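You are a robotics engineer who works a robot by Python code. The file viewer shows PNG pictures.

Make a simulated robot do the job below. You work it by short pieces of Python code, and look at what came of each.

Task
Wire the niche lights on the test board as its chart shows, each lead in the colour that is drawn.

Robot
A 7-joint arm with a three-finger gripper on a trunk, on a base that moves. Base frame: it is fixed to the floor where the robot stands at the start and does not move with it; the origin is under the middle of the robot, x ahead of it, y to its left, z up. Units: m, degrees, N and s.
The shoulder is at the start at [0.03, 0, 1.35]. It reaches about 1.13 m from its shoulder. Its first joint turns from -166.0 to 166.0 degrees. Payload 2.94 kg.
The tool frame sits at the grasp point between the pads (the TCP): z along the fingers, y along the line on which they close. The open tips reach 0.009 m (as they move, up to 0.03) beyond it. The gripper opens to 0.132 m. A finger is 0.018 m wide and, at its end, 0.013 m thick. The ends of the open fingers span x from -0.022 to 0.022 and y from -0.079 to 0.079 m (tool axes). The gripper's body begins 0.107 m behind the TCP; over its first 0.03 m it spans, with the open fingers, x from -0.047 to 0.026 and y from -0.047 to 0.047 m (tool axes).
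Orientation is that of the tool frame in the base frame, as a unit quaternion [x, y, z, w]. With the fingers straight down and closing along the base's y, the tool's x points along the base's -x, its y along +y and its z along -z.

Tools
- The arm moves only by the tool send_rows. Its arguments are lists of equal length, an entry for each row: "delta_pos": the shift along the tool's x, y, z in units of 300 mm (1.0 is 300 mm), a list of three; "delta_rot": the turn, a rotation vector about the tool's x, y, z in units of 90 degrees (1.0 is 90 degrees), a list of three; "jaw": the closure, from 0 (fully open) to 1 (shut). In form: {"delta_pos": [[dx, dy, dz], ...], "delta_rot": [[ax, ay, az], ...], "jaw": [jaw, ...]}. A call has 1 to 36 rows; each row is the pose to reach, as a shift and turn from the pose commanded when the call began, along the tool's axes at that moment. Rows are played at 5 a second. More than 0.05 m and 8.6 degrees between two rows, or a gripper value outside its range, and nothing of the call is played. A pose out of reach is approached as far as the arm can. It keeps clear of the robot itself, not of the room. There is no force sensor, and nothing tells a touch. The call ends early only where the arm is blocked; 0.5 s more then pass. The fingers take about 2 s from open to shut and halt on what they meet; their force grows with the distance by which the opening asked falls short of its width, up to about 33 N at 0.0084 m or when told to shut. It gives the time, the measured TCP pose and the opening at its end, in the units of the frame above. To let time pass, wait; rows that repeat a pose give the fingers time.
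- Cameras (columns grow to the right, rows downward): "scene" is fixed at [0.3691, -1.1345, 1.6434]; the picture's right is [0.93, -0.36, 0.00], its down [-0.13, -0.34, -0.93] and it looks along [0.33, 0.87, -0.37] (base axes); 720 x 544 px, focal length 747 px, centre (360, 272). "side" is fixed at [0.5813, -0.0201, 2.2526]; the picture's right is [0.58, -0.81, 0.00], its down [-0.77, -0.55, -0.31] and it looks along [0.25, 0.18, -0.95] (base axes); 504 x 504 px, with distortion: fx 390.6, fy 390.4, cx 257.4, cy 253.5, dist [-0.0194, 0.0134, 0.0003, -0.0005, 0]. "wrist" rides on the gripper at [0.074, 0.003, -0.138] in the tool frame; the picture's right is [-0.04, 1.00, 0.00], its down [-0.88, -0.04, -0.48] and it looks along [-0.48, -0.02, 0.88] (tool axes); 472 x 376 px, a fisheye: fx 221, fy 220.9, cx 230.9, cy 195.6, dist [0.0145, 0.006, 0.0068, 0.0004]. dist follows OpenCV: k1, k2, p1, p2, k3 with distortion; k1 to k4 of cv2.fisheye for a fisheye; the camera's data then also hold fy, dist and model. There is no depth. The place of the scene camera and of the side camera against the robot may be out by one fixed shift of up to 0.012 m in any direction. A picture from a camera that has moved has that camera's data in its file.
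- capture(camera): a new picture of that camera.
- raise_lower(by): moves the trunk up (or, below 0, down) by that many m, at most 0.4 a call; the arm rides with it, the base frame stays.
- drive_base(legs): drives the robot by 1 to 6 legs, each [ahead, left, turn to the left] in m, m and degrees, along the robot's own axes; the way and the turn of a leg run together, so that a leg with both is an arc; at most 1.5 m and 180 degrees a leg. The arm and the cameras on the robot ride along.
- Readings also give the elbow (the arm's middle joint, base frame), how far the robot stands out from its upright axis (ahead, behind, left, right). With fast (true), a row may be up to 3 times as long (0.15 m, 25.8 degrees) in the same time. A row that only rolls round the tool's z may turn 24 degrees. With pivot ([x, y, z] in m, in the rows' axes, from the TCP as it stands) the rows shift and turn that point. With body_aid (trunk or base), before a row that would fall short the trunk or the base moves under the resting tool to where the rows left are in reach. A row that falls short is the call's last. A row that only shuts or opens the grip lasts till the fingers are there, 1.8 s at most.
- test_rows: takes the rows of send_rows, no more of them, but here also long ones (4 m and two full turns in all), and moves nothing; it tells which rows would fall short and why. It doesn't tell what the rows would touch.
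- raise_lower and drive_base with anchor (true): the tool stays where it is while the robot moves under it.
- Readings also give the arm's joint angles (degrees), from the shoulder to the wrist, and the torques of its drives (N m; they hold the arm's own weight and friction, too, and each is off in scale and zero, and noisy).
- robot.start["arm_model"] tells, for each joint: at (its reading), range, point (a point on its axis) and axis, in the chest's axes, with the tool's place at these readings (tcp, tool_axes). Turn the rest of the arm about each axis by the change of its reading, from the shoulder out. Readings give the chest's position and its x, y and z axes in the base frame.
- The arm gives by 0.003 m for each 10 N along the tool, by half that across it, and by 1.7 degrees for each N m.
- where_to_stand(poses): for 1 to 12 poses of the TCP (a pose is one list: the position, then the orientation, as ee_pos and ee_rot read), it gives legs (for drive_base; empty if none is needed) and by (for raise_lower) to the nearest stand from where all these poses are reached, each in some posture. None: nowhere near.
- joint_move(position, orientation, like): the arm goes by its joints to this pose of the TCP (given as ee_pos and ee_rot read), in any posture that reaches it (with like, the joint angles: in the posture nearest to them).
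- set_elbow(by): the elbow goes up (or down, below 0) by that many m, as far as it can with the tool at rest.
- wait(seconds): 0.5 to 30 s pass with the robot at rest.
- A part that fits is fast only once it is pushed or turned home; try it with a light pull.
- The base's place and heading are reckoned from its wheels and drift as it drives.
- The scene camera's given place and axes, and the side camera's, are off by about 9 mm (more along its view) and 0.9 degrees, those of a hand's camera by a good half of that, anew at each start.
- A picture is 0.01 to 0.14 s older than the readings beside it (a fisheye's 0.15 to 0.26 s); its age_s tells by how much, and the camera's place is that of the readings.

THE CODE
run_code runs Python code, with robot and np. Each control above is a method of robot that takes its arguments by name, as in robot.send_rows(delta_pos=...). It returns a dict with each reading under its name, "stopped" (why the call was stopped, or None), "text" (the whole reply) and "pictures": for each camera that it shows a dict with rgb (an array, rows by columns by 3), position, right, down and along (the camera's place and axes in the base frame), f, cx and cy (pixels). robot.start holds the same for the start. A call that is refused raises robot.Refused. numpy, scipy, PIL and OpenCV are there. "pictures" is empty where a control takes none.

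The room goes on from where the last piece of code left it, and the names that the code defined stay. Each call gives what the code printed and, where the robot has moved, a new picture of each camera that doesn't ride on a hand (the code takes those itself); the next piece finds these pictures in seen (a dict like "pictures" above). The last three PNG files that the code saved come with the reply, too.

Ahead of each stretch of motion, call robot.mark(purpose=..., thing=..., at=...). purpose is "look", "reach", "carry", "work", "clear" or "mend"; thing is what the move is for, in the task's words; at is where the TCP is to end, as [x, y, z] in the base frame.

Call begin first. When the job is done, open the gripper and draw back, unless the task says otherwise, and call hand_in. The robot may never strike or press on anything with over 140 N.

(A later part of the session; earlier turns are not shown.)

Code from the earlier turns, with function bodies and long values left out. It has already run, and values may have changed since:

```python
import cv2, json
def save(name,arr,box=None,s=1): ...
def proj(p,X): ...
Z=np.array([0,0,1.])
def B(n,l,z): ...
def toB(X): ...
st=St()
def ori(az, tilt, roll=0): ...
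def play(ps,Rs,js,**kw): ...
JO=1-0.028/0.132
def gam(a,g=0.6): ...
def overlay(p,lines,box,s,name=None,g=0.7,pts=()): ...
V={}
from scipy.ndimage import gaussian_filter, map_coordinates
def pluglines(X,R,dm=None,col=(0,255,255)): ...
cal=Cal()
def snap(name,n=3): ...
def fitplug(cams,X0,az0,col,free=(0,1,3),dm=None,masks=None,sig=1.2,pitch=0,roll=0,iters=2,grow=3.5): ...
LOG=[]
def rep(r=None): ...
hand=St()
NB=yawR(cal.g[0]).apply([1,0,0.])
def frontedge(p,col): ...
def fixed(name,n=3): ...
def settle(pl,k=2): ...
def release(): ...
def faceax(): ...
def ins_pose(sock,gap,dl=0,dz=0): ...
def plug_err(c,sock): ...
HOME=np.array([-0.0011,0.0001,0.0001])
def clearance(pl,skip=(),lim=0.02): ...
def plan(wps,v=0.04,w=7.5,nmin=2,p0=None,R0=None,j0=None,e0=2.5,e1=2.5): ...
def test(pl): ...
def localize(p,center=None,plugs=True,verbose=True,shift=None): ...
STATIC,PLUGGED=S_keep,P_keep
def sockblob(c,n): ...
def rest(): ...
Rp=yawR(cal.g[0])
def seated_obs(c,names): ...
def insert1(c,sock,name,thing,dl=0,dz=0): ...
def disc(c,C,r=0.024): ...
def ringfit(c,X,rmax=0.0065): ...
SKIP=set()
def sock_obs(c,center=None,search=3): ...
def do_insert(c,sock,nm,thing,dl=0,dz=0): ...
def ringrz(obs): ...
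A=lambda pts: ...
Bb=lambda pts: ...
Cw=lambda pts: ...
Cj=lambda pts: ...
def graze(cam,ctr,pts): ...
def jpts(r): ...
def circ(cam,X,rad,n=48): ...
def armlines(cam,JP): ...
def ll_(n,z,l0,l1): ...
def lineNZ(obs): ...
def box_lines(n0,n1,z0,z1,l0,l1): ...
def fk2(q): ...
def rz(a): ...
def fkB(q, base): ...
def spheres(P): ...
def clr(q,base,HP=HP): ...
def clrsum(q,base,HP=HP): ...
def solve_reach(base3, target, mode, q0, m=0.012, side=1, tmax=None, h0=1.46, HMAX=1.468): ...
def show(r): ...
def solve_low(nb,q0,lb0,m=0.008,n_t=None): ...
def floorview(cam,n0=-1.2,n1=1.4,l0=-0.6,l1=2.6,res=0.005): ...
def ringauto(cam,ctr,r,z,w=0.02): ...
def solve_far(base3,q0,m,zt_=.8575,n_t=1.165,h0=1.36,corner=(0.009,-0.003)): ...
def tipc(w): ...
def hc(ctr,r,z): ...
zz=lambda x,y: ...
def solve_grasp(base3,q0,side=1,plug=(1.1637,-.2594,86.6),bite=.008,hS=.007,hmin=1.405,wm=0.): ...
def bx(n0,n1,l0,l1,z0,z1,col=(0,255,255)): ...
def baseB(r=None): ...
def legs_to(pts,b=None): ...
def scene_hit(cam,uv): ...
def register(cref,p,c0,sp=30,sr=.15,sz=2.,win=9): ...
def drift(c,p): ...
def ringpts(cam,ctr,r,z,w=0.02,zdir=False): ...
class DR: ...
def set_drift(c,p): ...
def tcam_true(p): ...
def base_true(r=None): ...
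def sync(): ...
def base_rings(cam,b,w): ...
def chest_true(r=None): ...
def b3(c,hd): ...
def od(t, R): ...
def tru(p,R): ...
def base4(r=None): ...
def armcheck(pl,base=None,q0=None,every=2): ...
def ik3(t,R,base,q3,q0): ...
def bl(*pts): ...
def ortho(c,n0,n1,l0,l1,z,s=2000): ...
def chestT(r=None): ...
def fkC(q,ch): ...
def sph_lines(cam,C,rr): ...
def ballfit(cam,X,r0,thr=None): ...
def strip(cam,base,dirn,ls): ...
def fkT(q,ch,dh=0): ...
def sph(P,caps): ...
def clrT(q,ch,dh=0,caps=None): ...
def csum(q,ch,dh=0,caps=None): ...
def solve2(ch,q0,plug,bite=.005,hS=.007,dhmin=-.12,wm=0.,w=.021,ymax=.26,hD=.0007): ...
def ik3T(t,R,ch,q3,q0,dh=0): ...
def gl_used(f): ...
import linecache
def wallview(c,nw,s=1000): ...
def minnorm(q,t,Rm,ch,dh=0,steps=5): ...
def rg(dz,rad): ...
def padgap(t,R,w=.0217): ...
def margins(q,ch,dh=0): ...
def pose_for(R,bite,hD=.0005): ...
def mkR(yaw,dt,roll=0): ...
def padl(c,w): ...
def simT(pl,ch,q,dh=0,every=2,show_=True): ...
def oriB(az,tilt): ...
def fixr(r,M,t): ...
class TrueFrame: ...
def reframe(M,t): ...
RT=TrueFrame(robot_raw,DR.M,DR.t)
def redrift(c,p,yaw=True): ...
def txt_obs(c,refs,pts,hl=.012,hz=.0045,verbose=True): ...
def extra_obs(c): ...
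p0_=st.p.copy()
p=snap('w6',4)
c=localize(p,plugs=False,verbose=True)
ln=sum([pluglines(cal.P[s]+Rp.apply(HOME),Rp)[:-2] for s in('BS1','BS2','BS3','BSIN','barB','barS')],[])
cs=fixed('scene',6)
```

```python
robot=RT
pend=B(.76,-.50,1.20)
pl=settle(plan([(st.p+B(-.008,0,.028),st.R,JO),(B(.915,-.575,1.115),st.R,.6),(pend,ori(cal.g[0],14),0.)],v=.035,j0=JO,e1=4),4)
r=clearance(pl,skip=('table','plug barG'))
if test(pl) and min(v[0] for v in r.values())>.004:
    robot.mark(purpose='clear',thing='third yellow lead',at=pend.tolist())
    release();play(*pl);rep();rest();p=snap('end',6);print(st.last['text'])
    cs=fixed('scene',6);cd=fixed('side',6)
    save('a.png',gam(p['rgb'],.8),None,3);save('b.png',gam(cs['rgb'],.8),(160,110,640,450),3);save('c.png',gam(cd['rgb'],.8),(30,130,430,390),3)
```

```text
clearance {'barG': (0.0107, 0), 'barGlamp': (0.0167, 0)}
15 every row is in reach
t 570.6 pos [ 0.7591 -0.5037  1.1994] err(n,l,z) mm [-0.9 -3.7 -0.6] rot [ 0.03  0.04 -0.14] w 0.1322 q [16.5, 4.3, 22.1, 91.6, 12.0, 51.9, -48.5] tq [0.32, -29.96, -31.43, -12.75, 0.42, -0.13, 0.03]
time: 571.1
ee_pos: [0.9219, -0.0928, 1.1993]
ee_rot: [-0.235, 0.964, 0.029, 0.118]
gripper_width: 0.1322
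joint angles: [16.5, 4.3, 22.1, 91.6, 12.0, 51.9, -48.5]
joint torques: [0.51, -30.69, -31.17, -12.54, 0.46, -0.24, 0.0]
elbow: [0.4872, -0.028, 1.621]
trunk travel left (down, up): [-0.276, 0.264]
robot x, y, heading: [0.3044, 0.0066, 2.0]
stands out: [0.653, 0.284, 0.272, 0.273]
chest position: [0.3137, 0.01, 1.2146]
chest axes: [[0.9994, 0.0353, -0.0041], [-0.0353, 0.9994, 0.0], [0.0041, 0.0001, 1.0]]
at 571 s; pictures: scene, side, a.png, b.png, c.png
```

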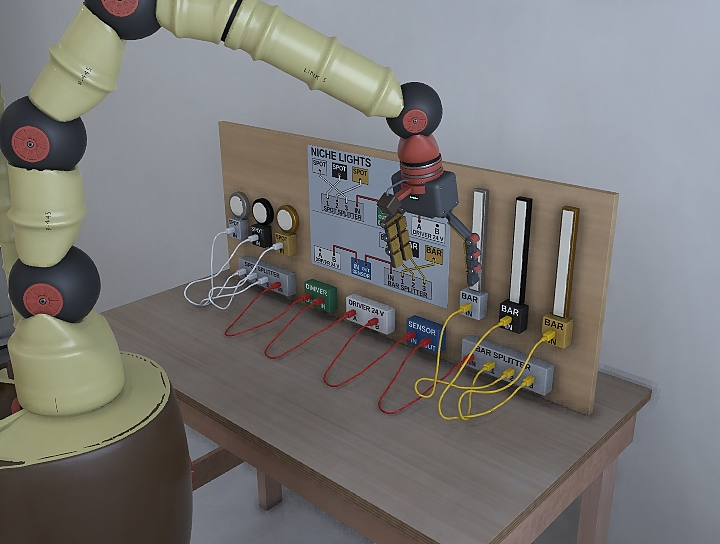

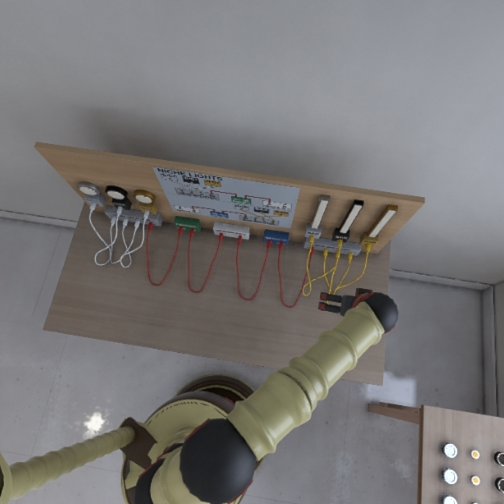

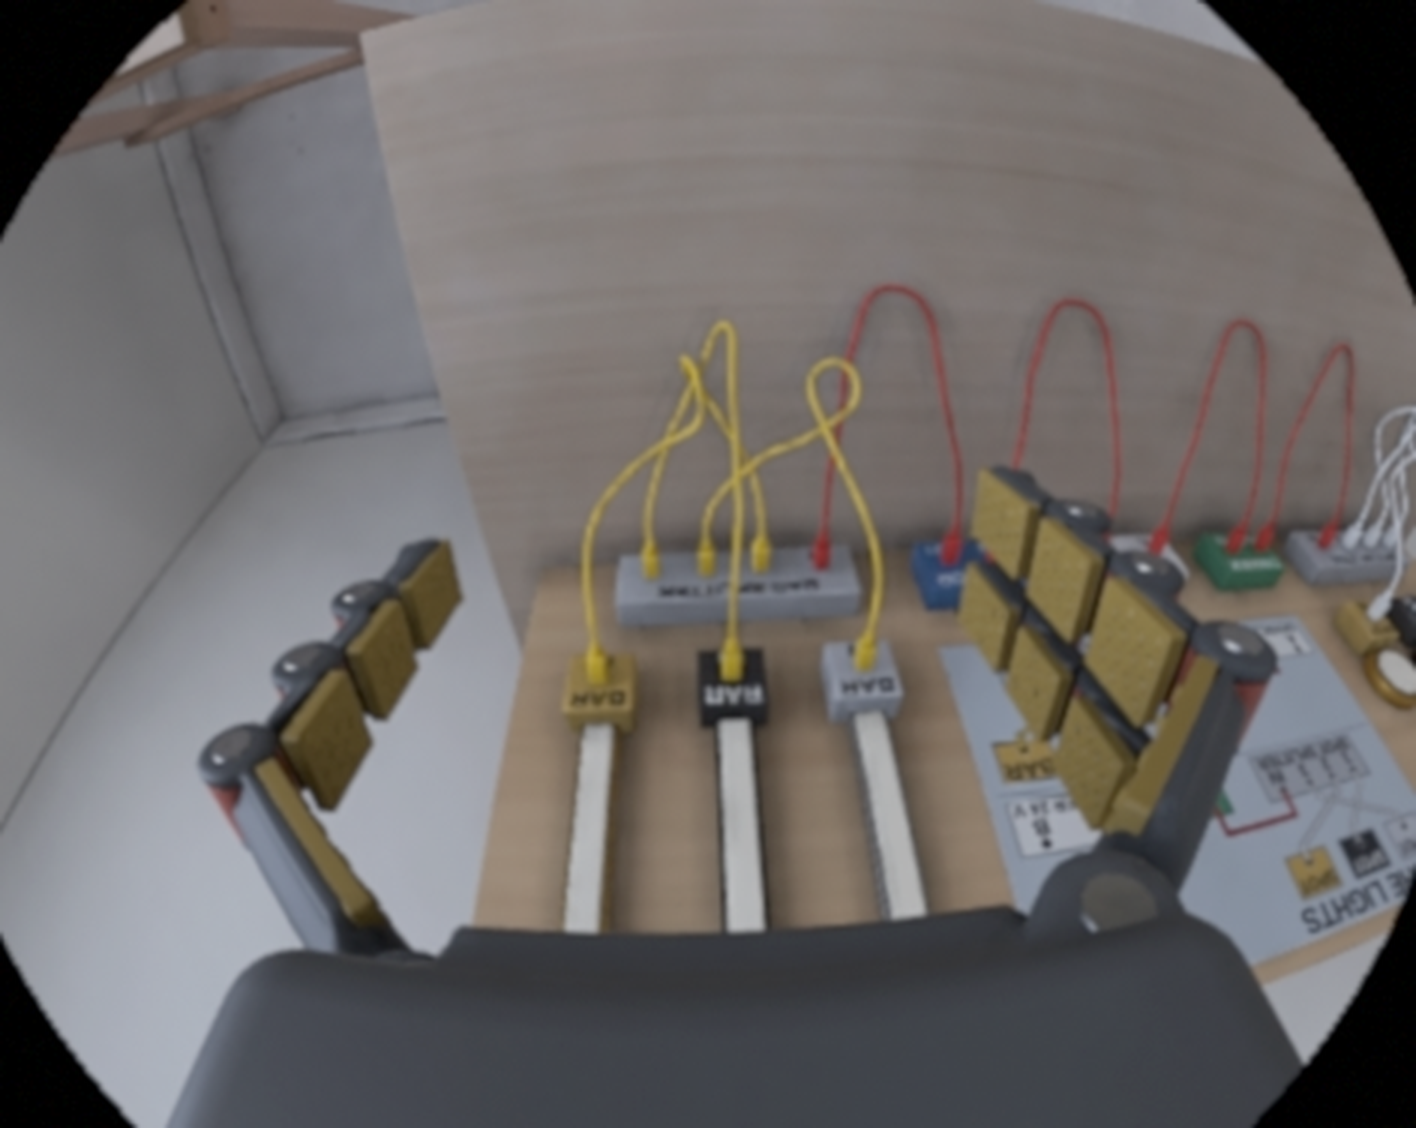

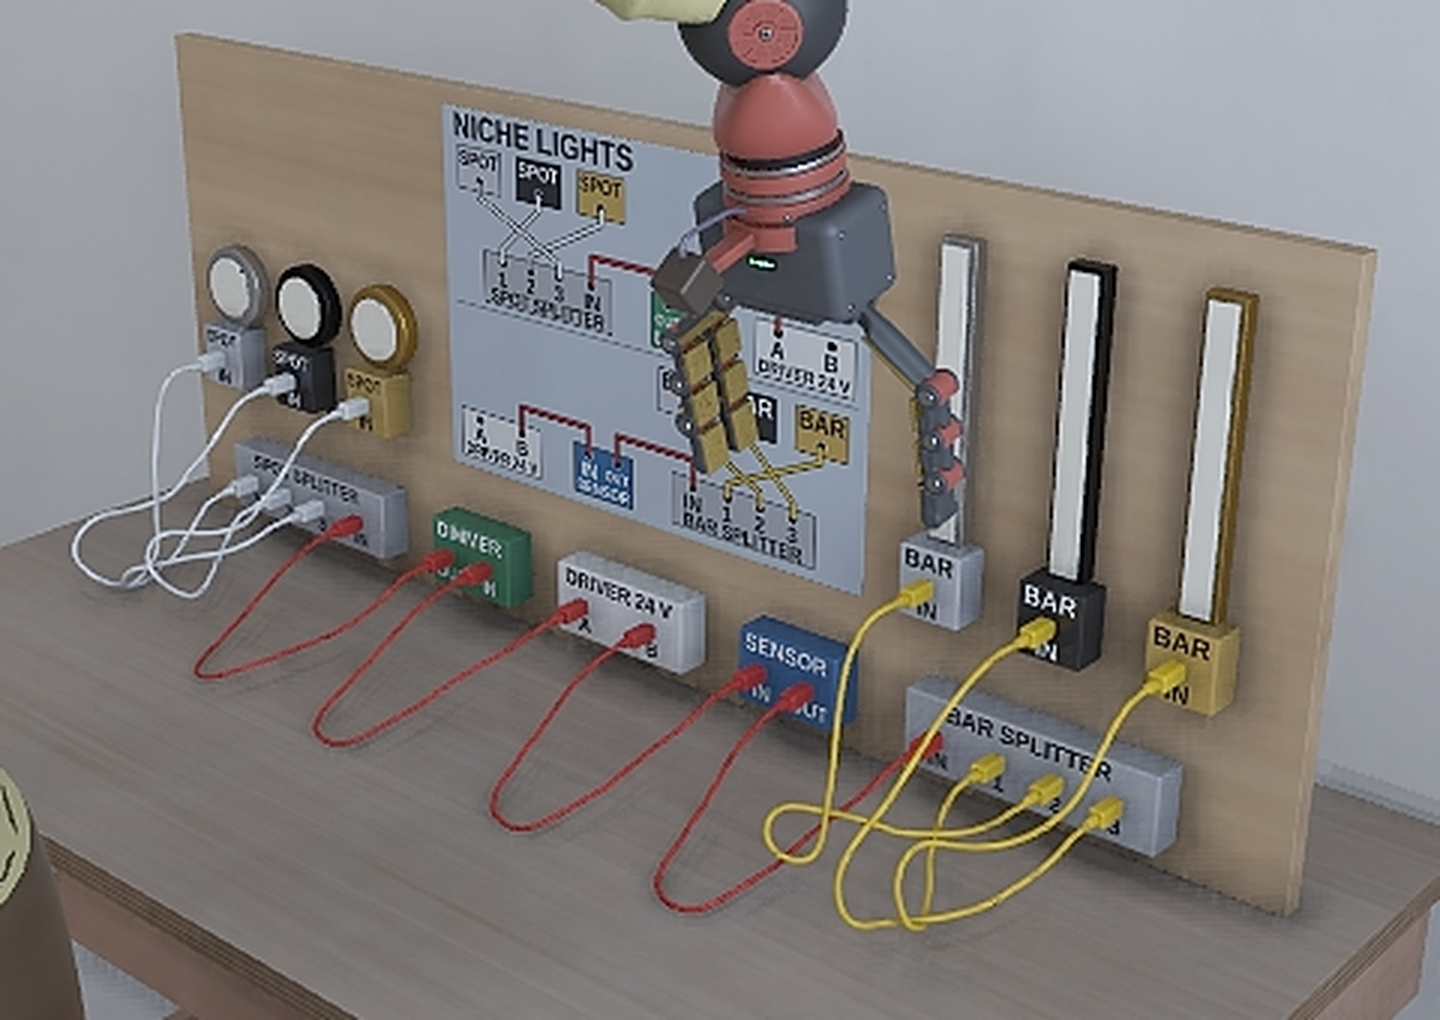

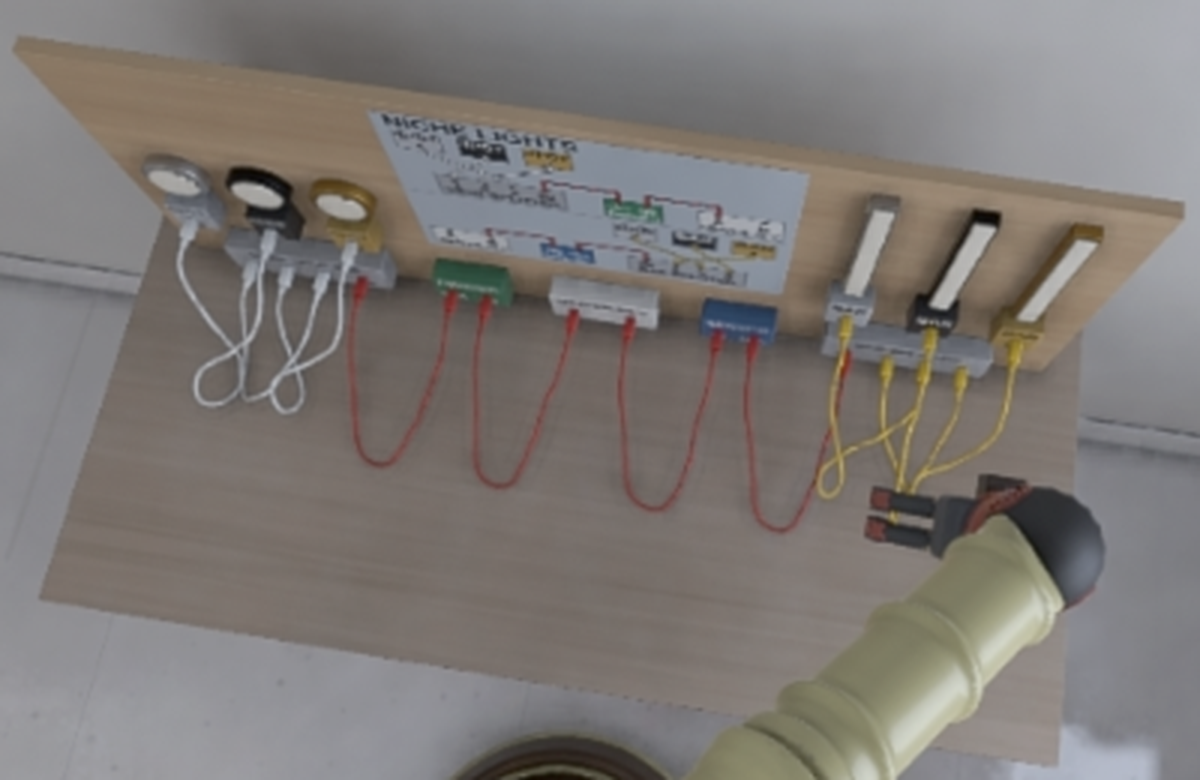

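```python
robot=RT
for s in('barS','barB','barG','BS1','BS2','BS3'):
    x,e=fitplug([cs,cd],cal.P[s]+Rp.apply(HOME),cal.g[0],'Y',free=(0,1),sig=.7,iters=3,grow=2.5);print(s,np.round(toB(x[:3]-(cal.P[s]+Rp.apply(HOME))*1000),2),e)
save('a.png',gam(cs['rgb'],.8),(445,280,585,405),9);save('b.png',gam(cs['rgb'],.8),(175,200,345,330),7)
```

```text
barS [-1.04 -0.12  0.  ] 7.8
barB [-0.57 -0.12  0.  ] 7.42
barG [-2.69  0.01  0.  ] 8.43
BS1 [-1.57  0.29  0.  ] 6.81
BS2 [-0.34  0.19  0.  ] 9.51
BS3 [-0.99 -0.2   0.  ] 6.81
at 571 s; pictures: a.png, b.png
```

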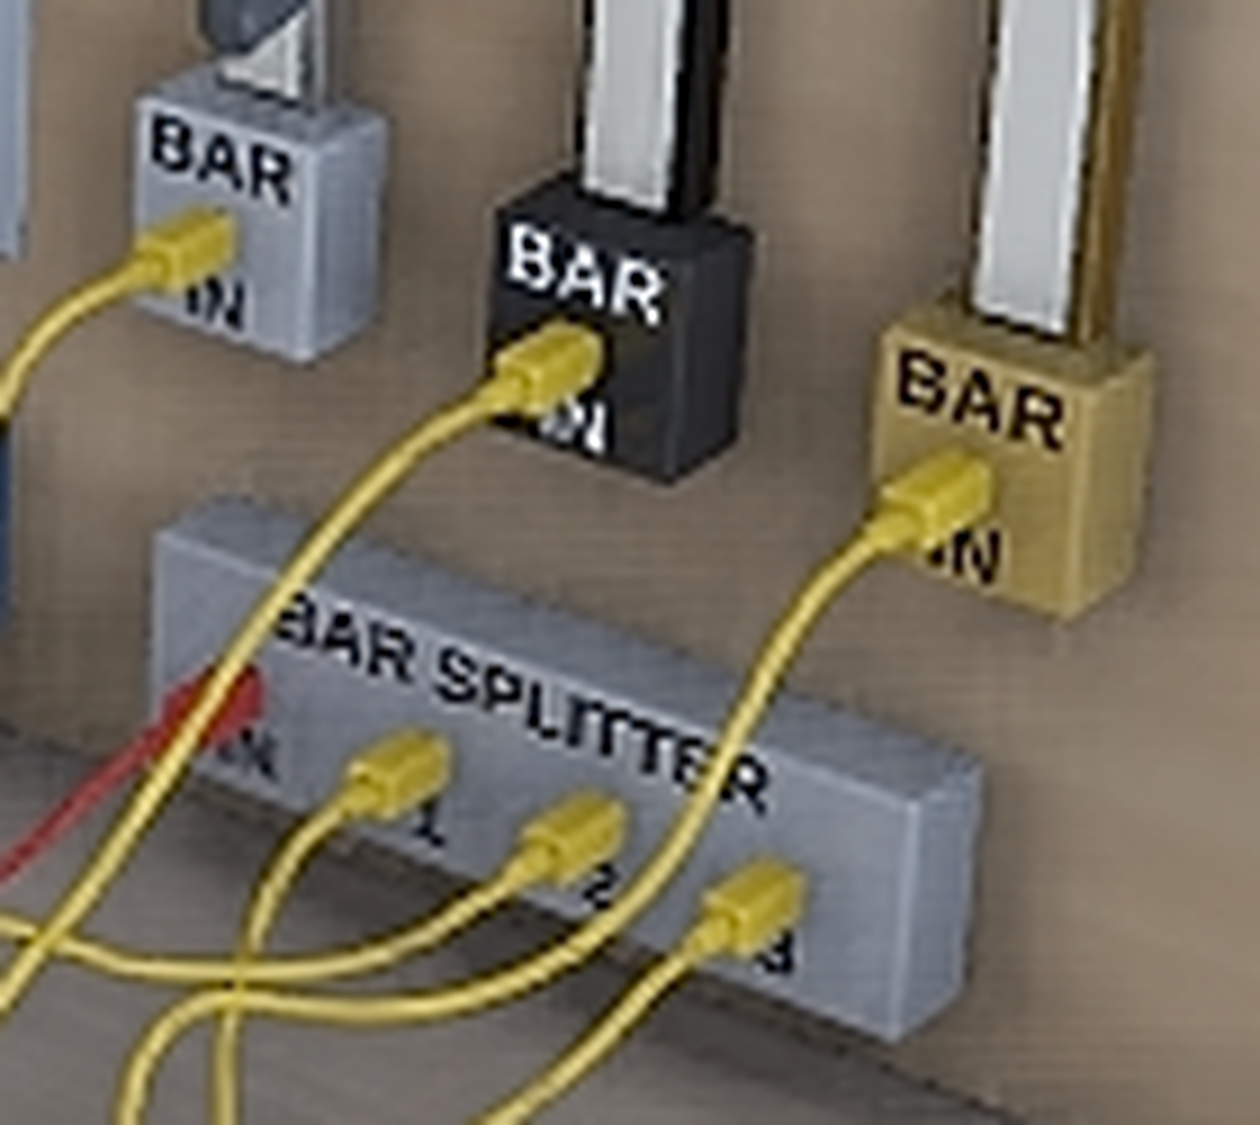

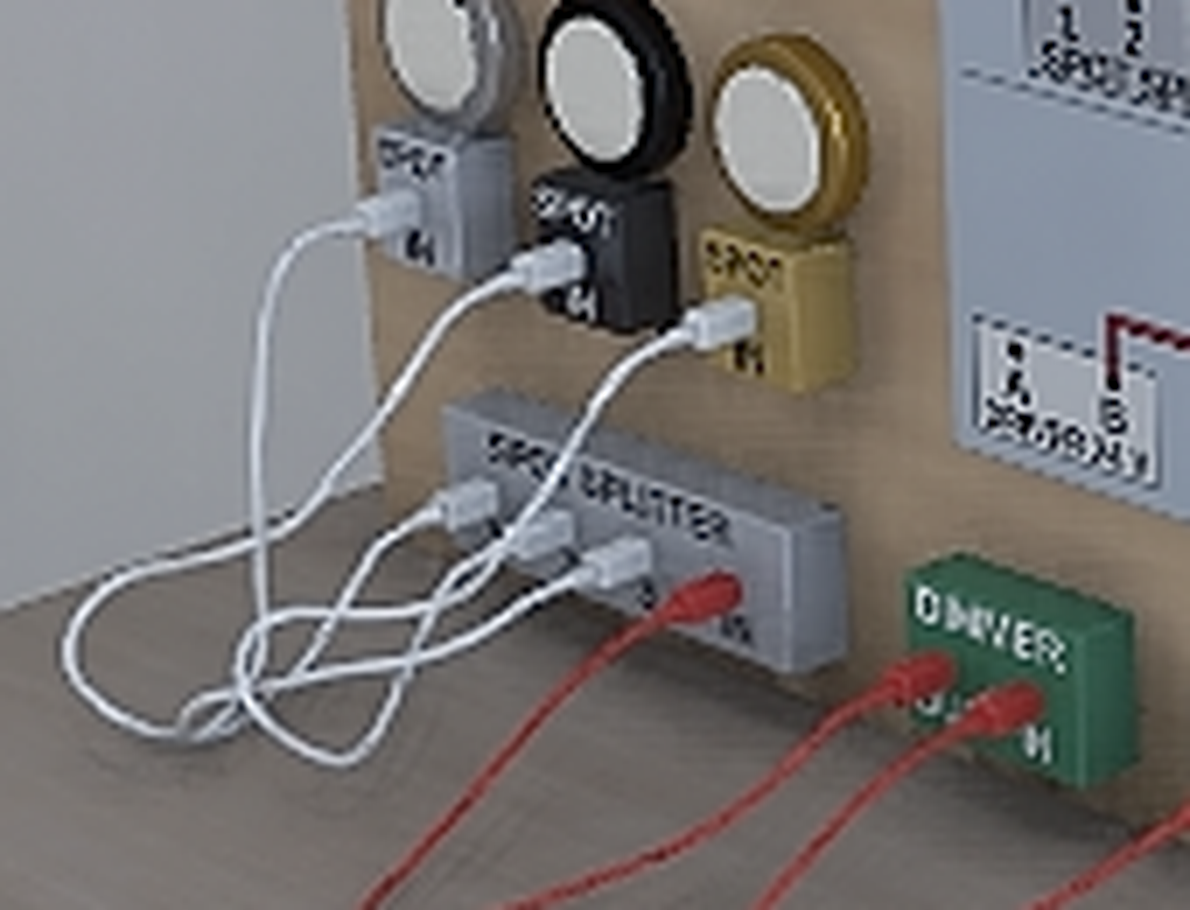

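```python
robot=RT
ims=[]
for s in('barS','barB','barG'):
    X=cal.P[s]+Rp.apply(HOME);nn,ll=faceax();a_=np.linspace(-.045,.012,229);b_=np.linspace(.014,-.014,113)
    G_=X+a_[None,:,None]*nn+b_[:,None,None]*Z-ll*.006;uv=proj(cs,G_).astype(np.float32);im=cv2.remap(cs['rgb'],uv[...,0],uv[...,1],cv2.INTER_CUBIC);ims.append(im)
    G2=X+a_[None,:,None]*nn+np.linspace(.012,-.012,113)[:,None,None]*ll+Z*.006;uv=proj(cd,G2).astype(np.float32);ims.append(cv2.remap(cd['rgb'],uv[...,0],uv[...,1],cv2.INTER_CUBIC))
    pr=im[44:70].astype(float).mean((0,2));g=np.gradient(gaussian_filter(pr,2));m=(a_>-.03)&(a_<-.018);print(s,'rear edge of the side face at',round(a_[m][np.argmin(g[m])]*1000,2),'mm')
save('a.png',np.vstack([np.hstack(ims[i:i+2]) for i in(0,2,4)]),None,3)
ce=localize(V['end'],plugs=False,verbose=False)
overlay(ce,sum([pluglines(cal.P[s]+Rp.apply(HOME),Rp)[:-2] for s in('barS','barB','barG')],[]),(180,195,310,245),10,'b.png',g=.7)
```

```text
barS rear edge of the side face at -21.75 mm
barB rear edge of the side face at -23.75 mm
barG rear edge of the side face at -24.25 mm
loc [0. 0. 0.] [0. 0. 0.] sd [1.95 1.95 1.05]
at 571 s; pictures: a.png, b.png
```

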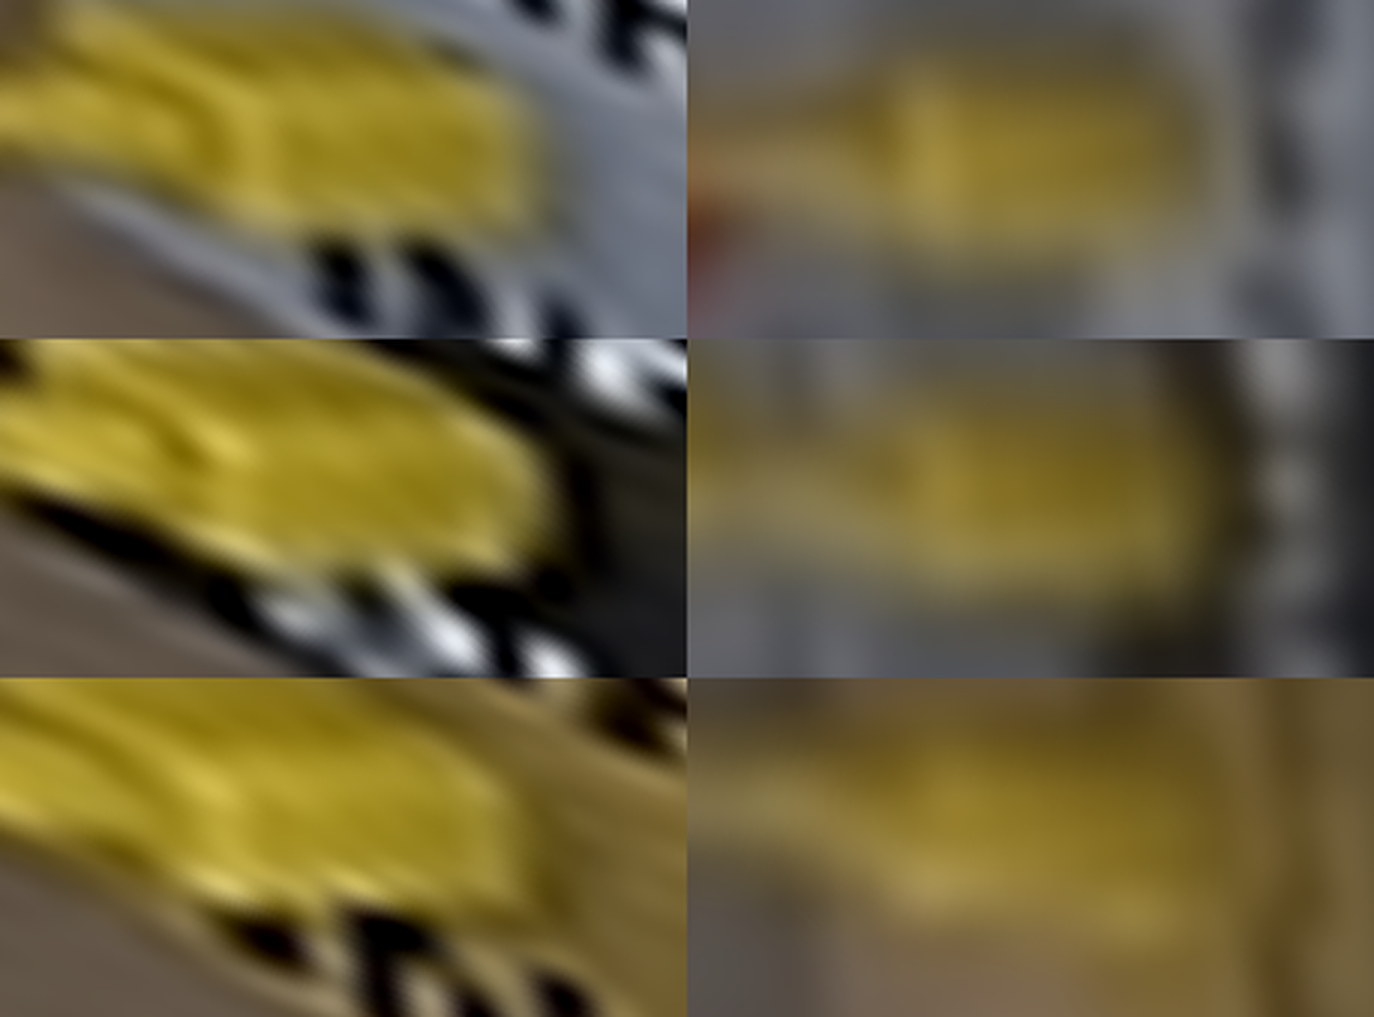

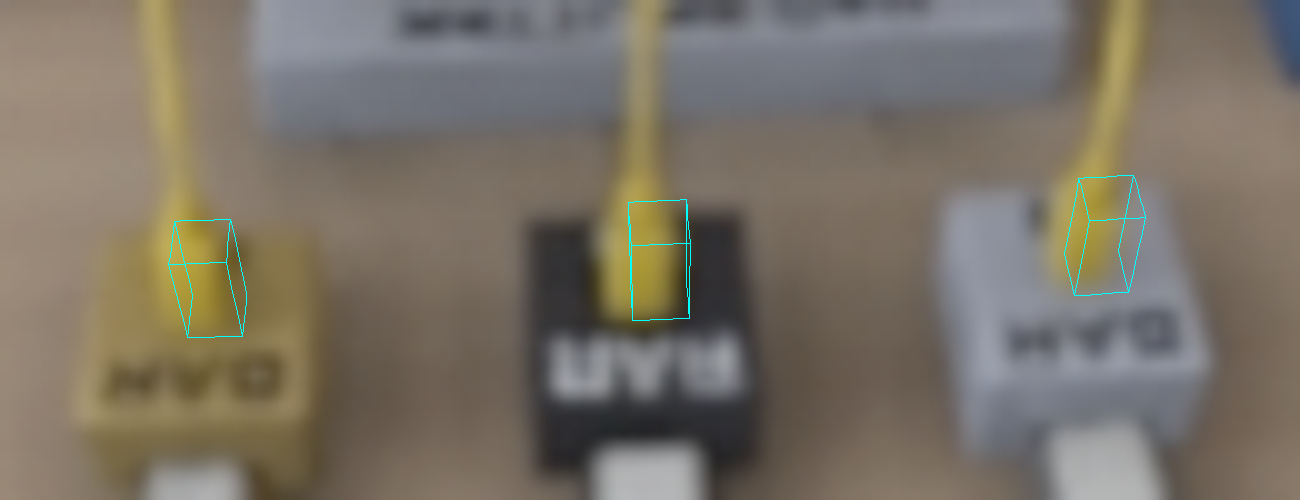

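Request:
hand_in()

```text
Handed in.
```

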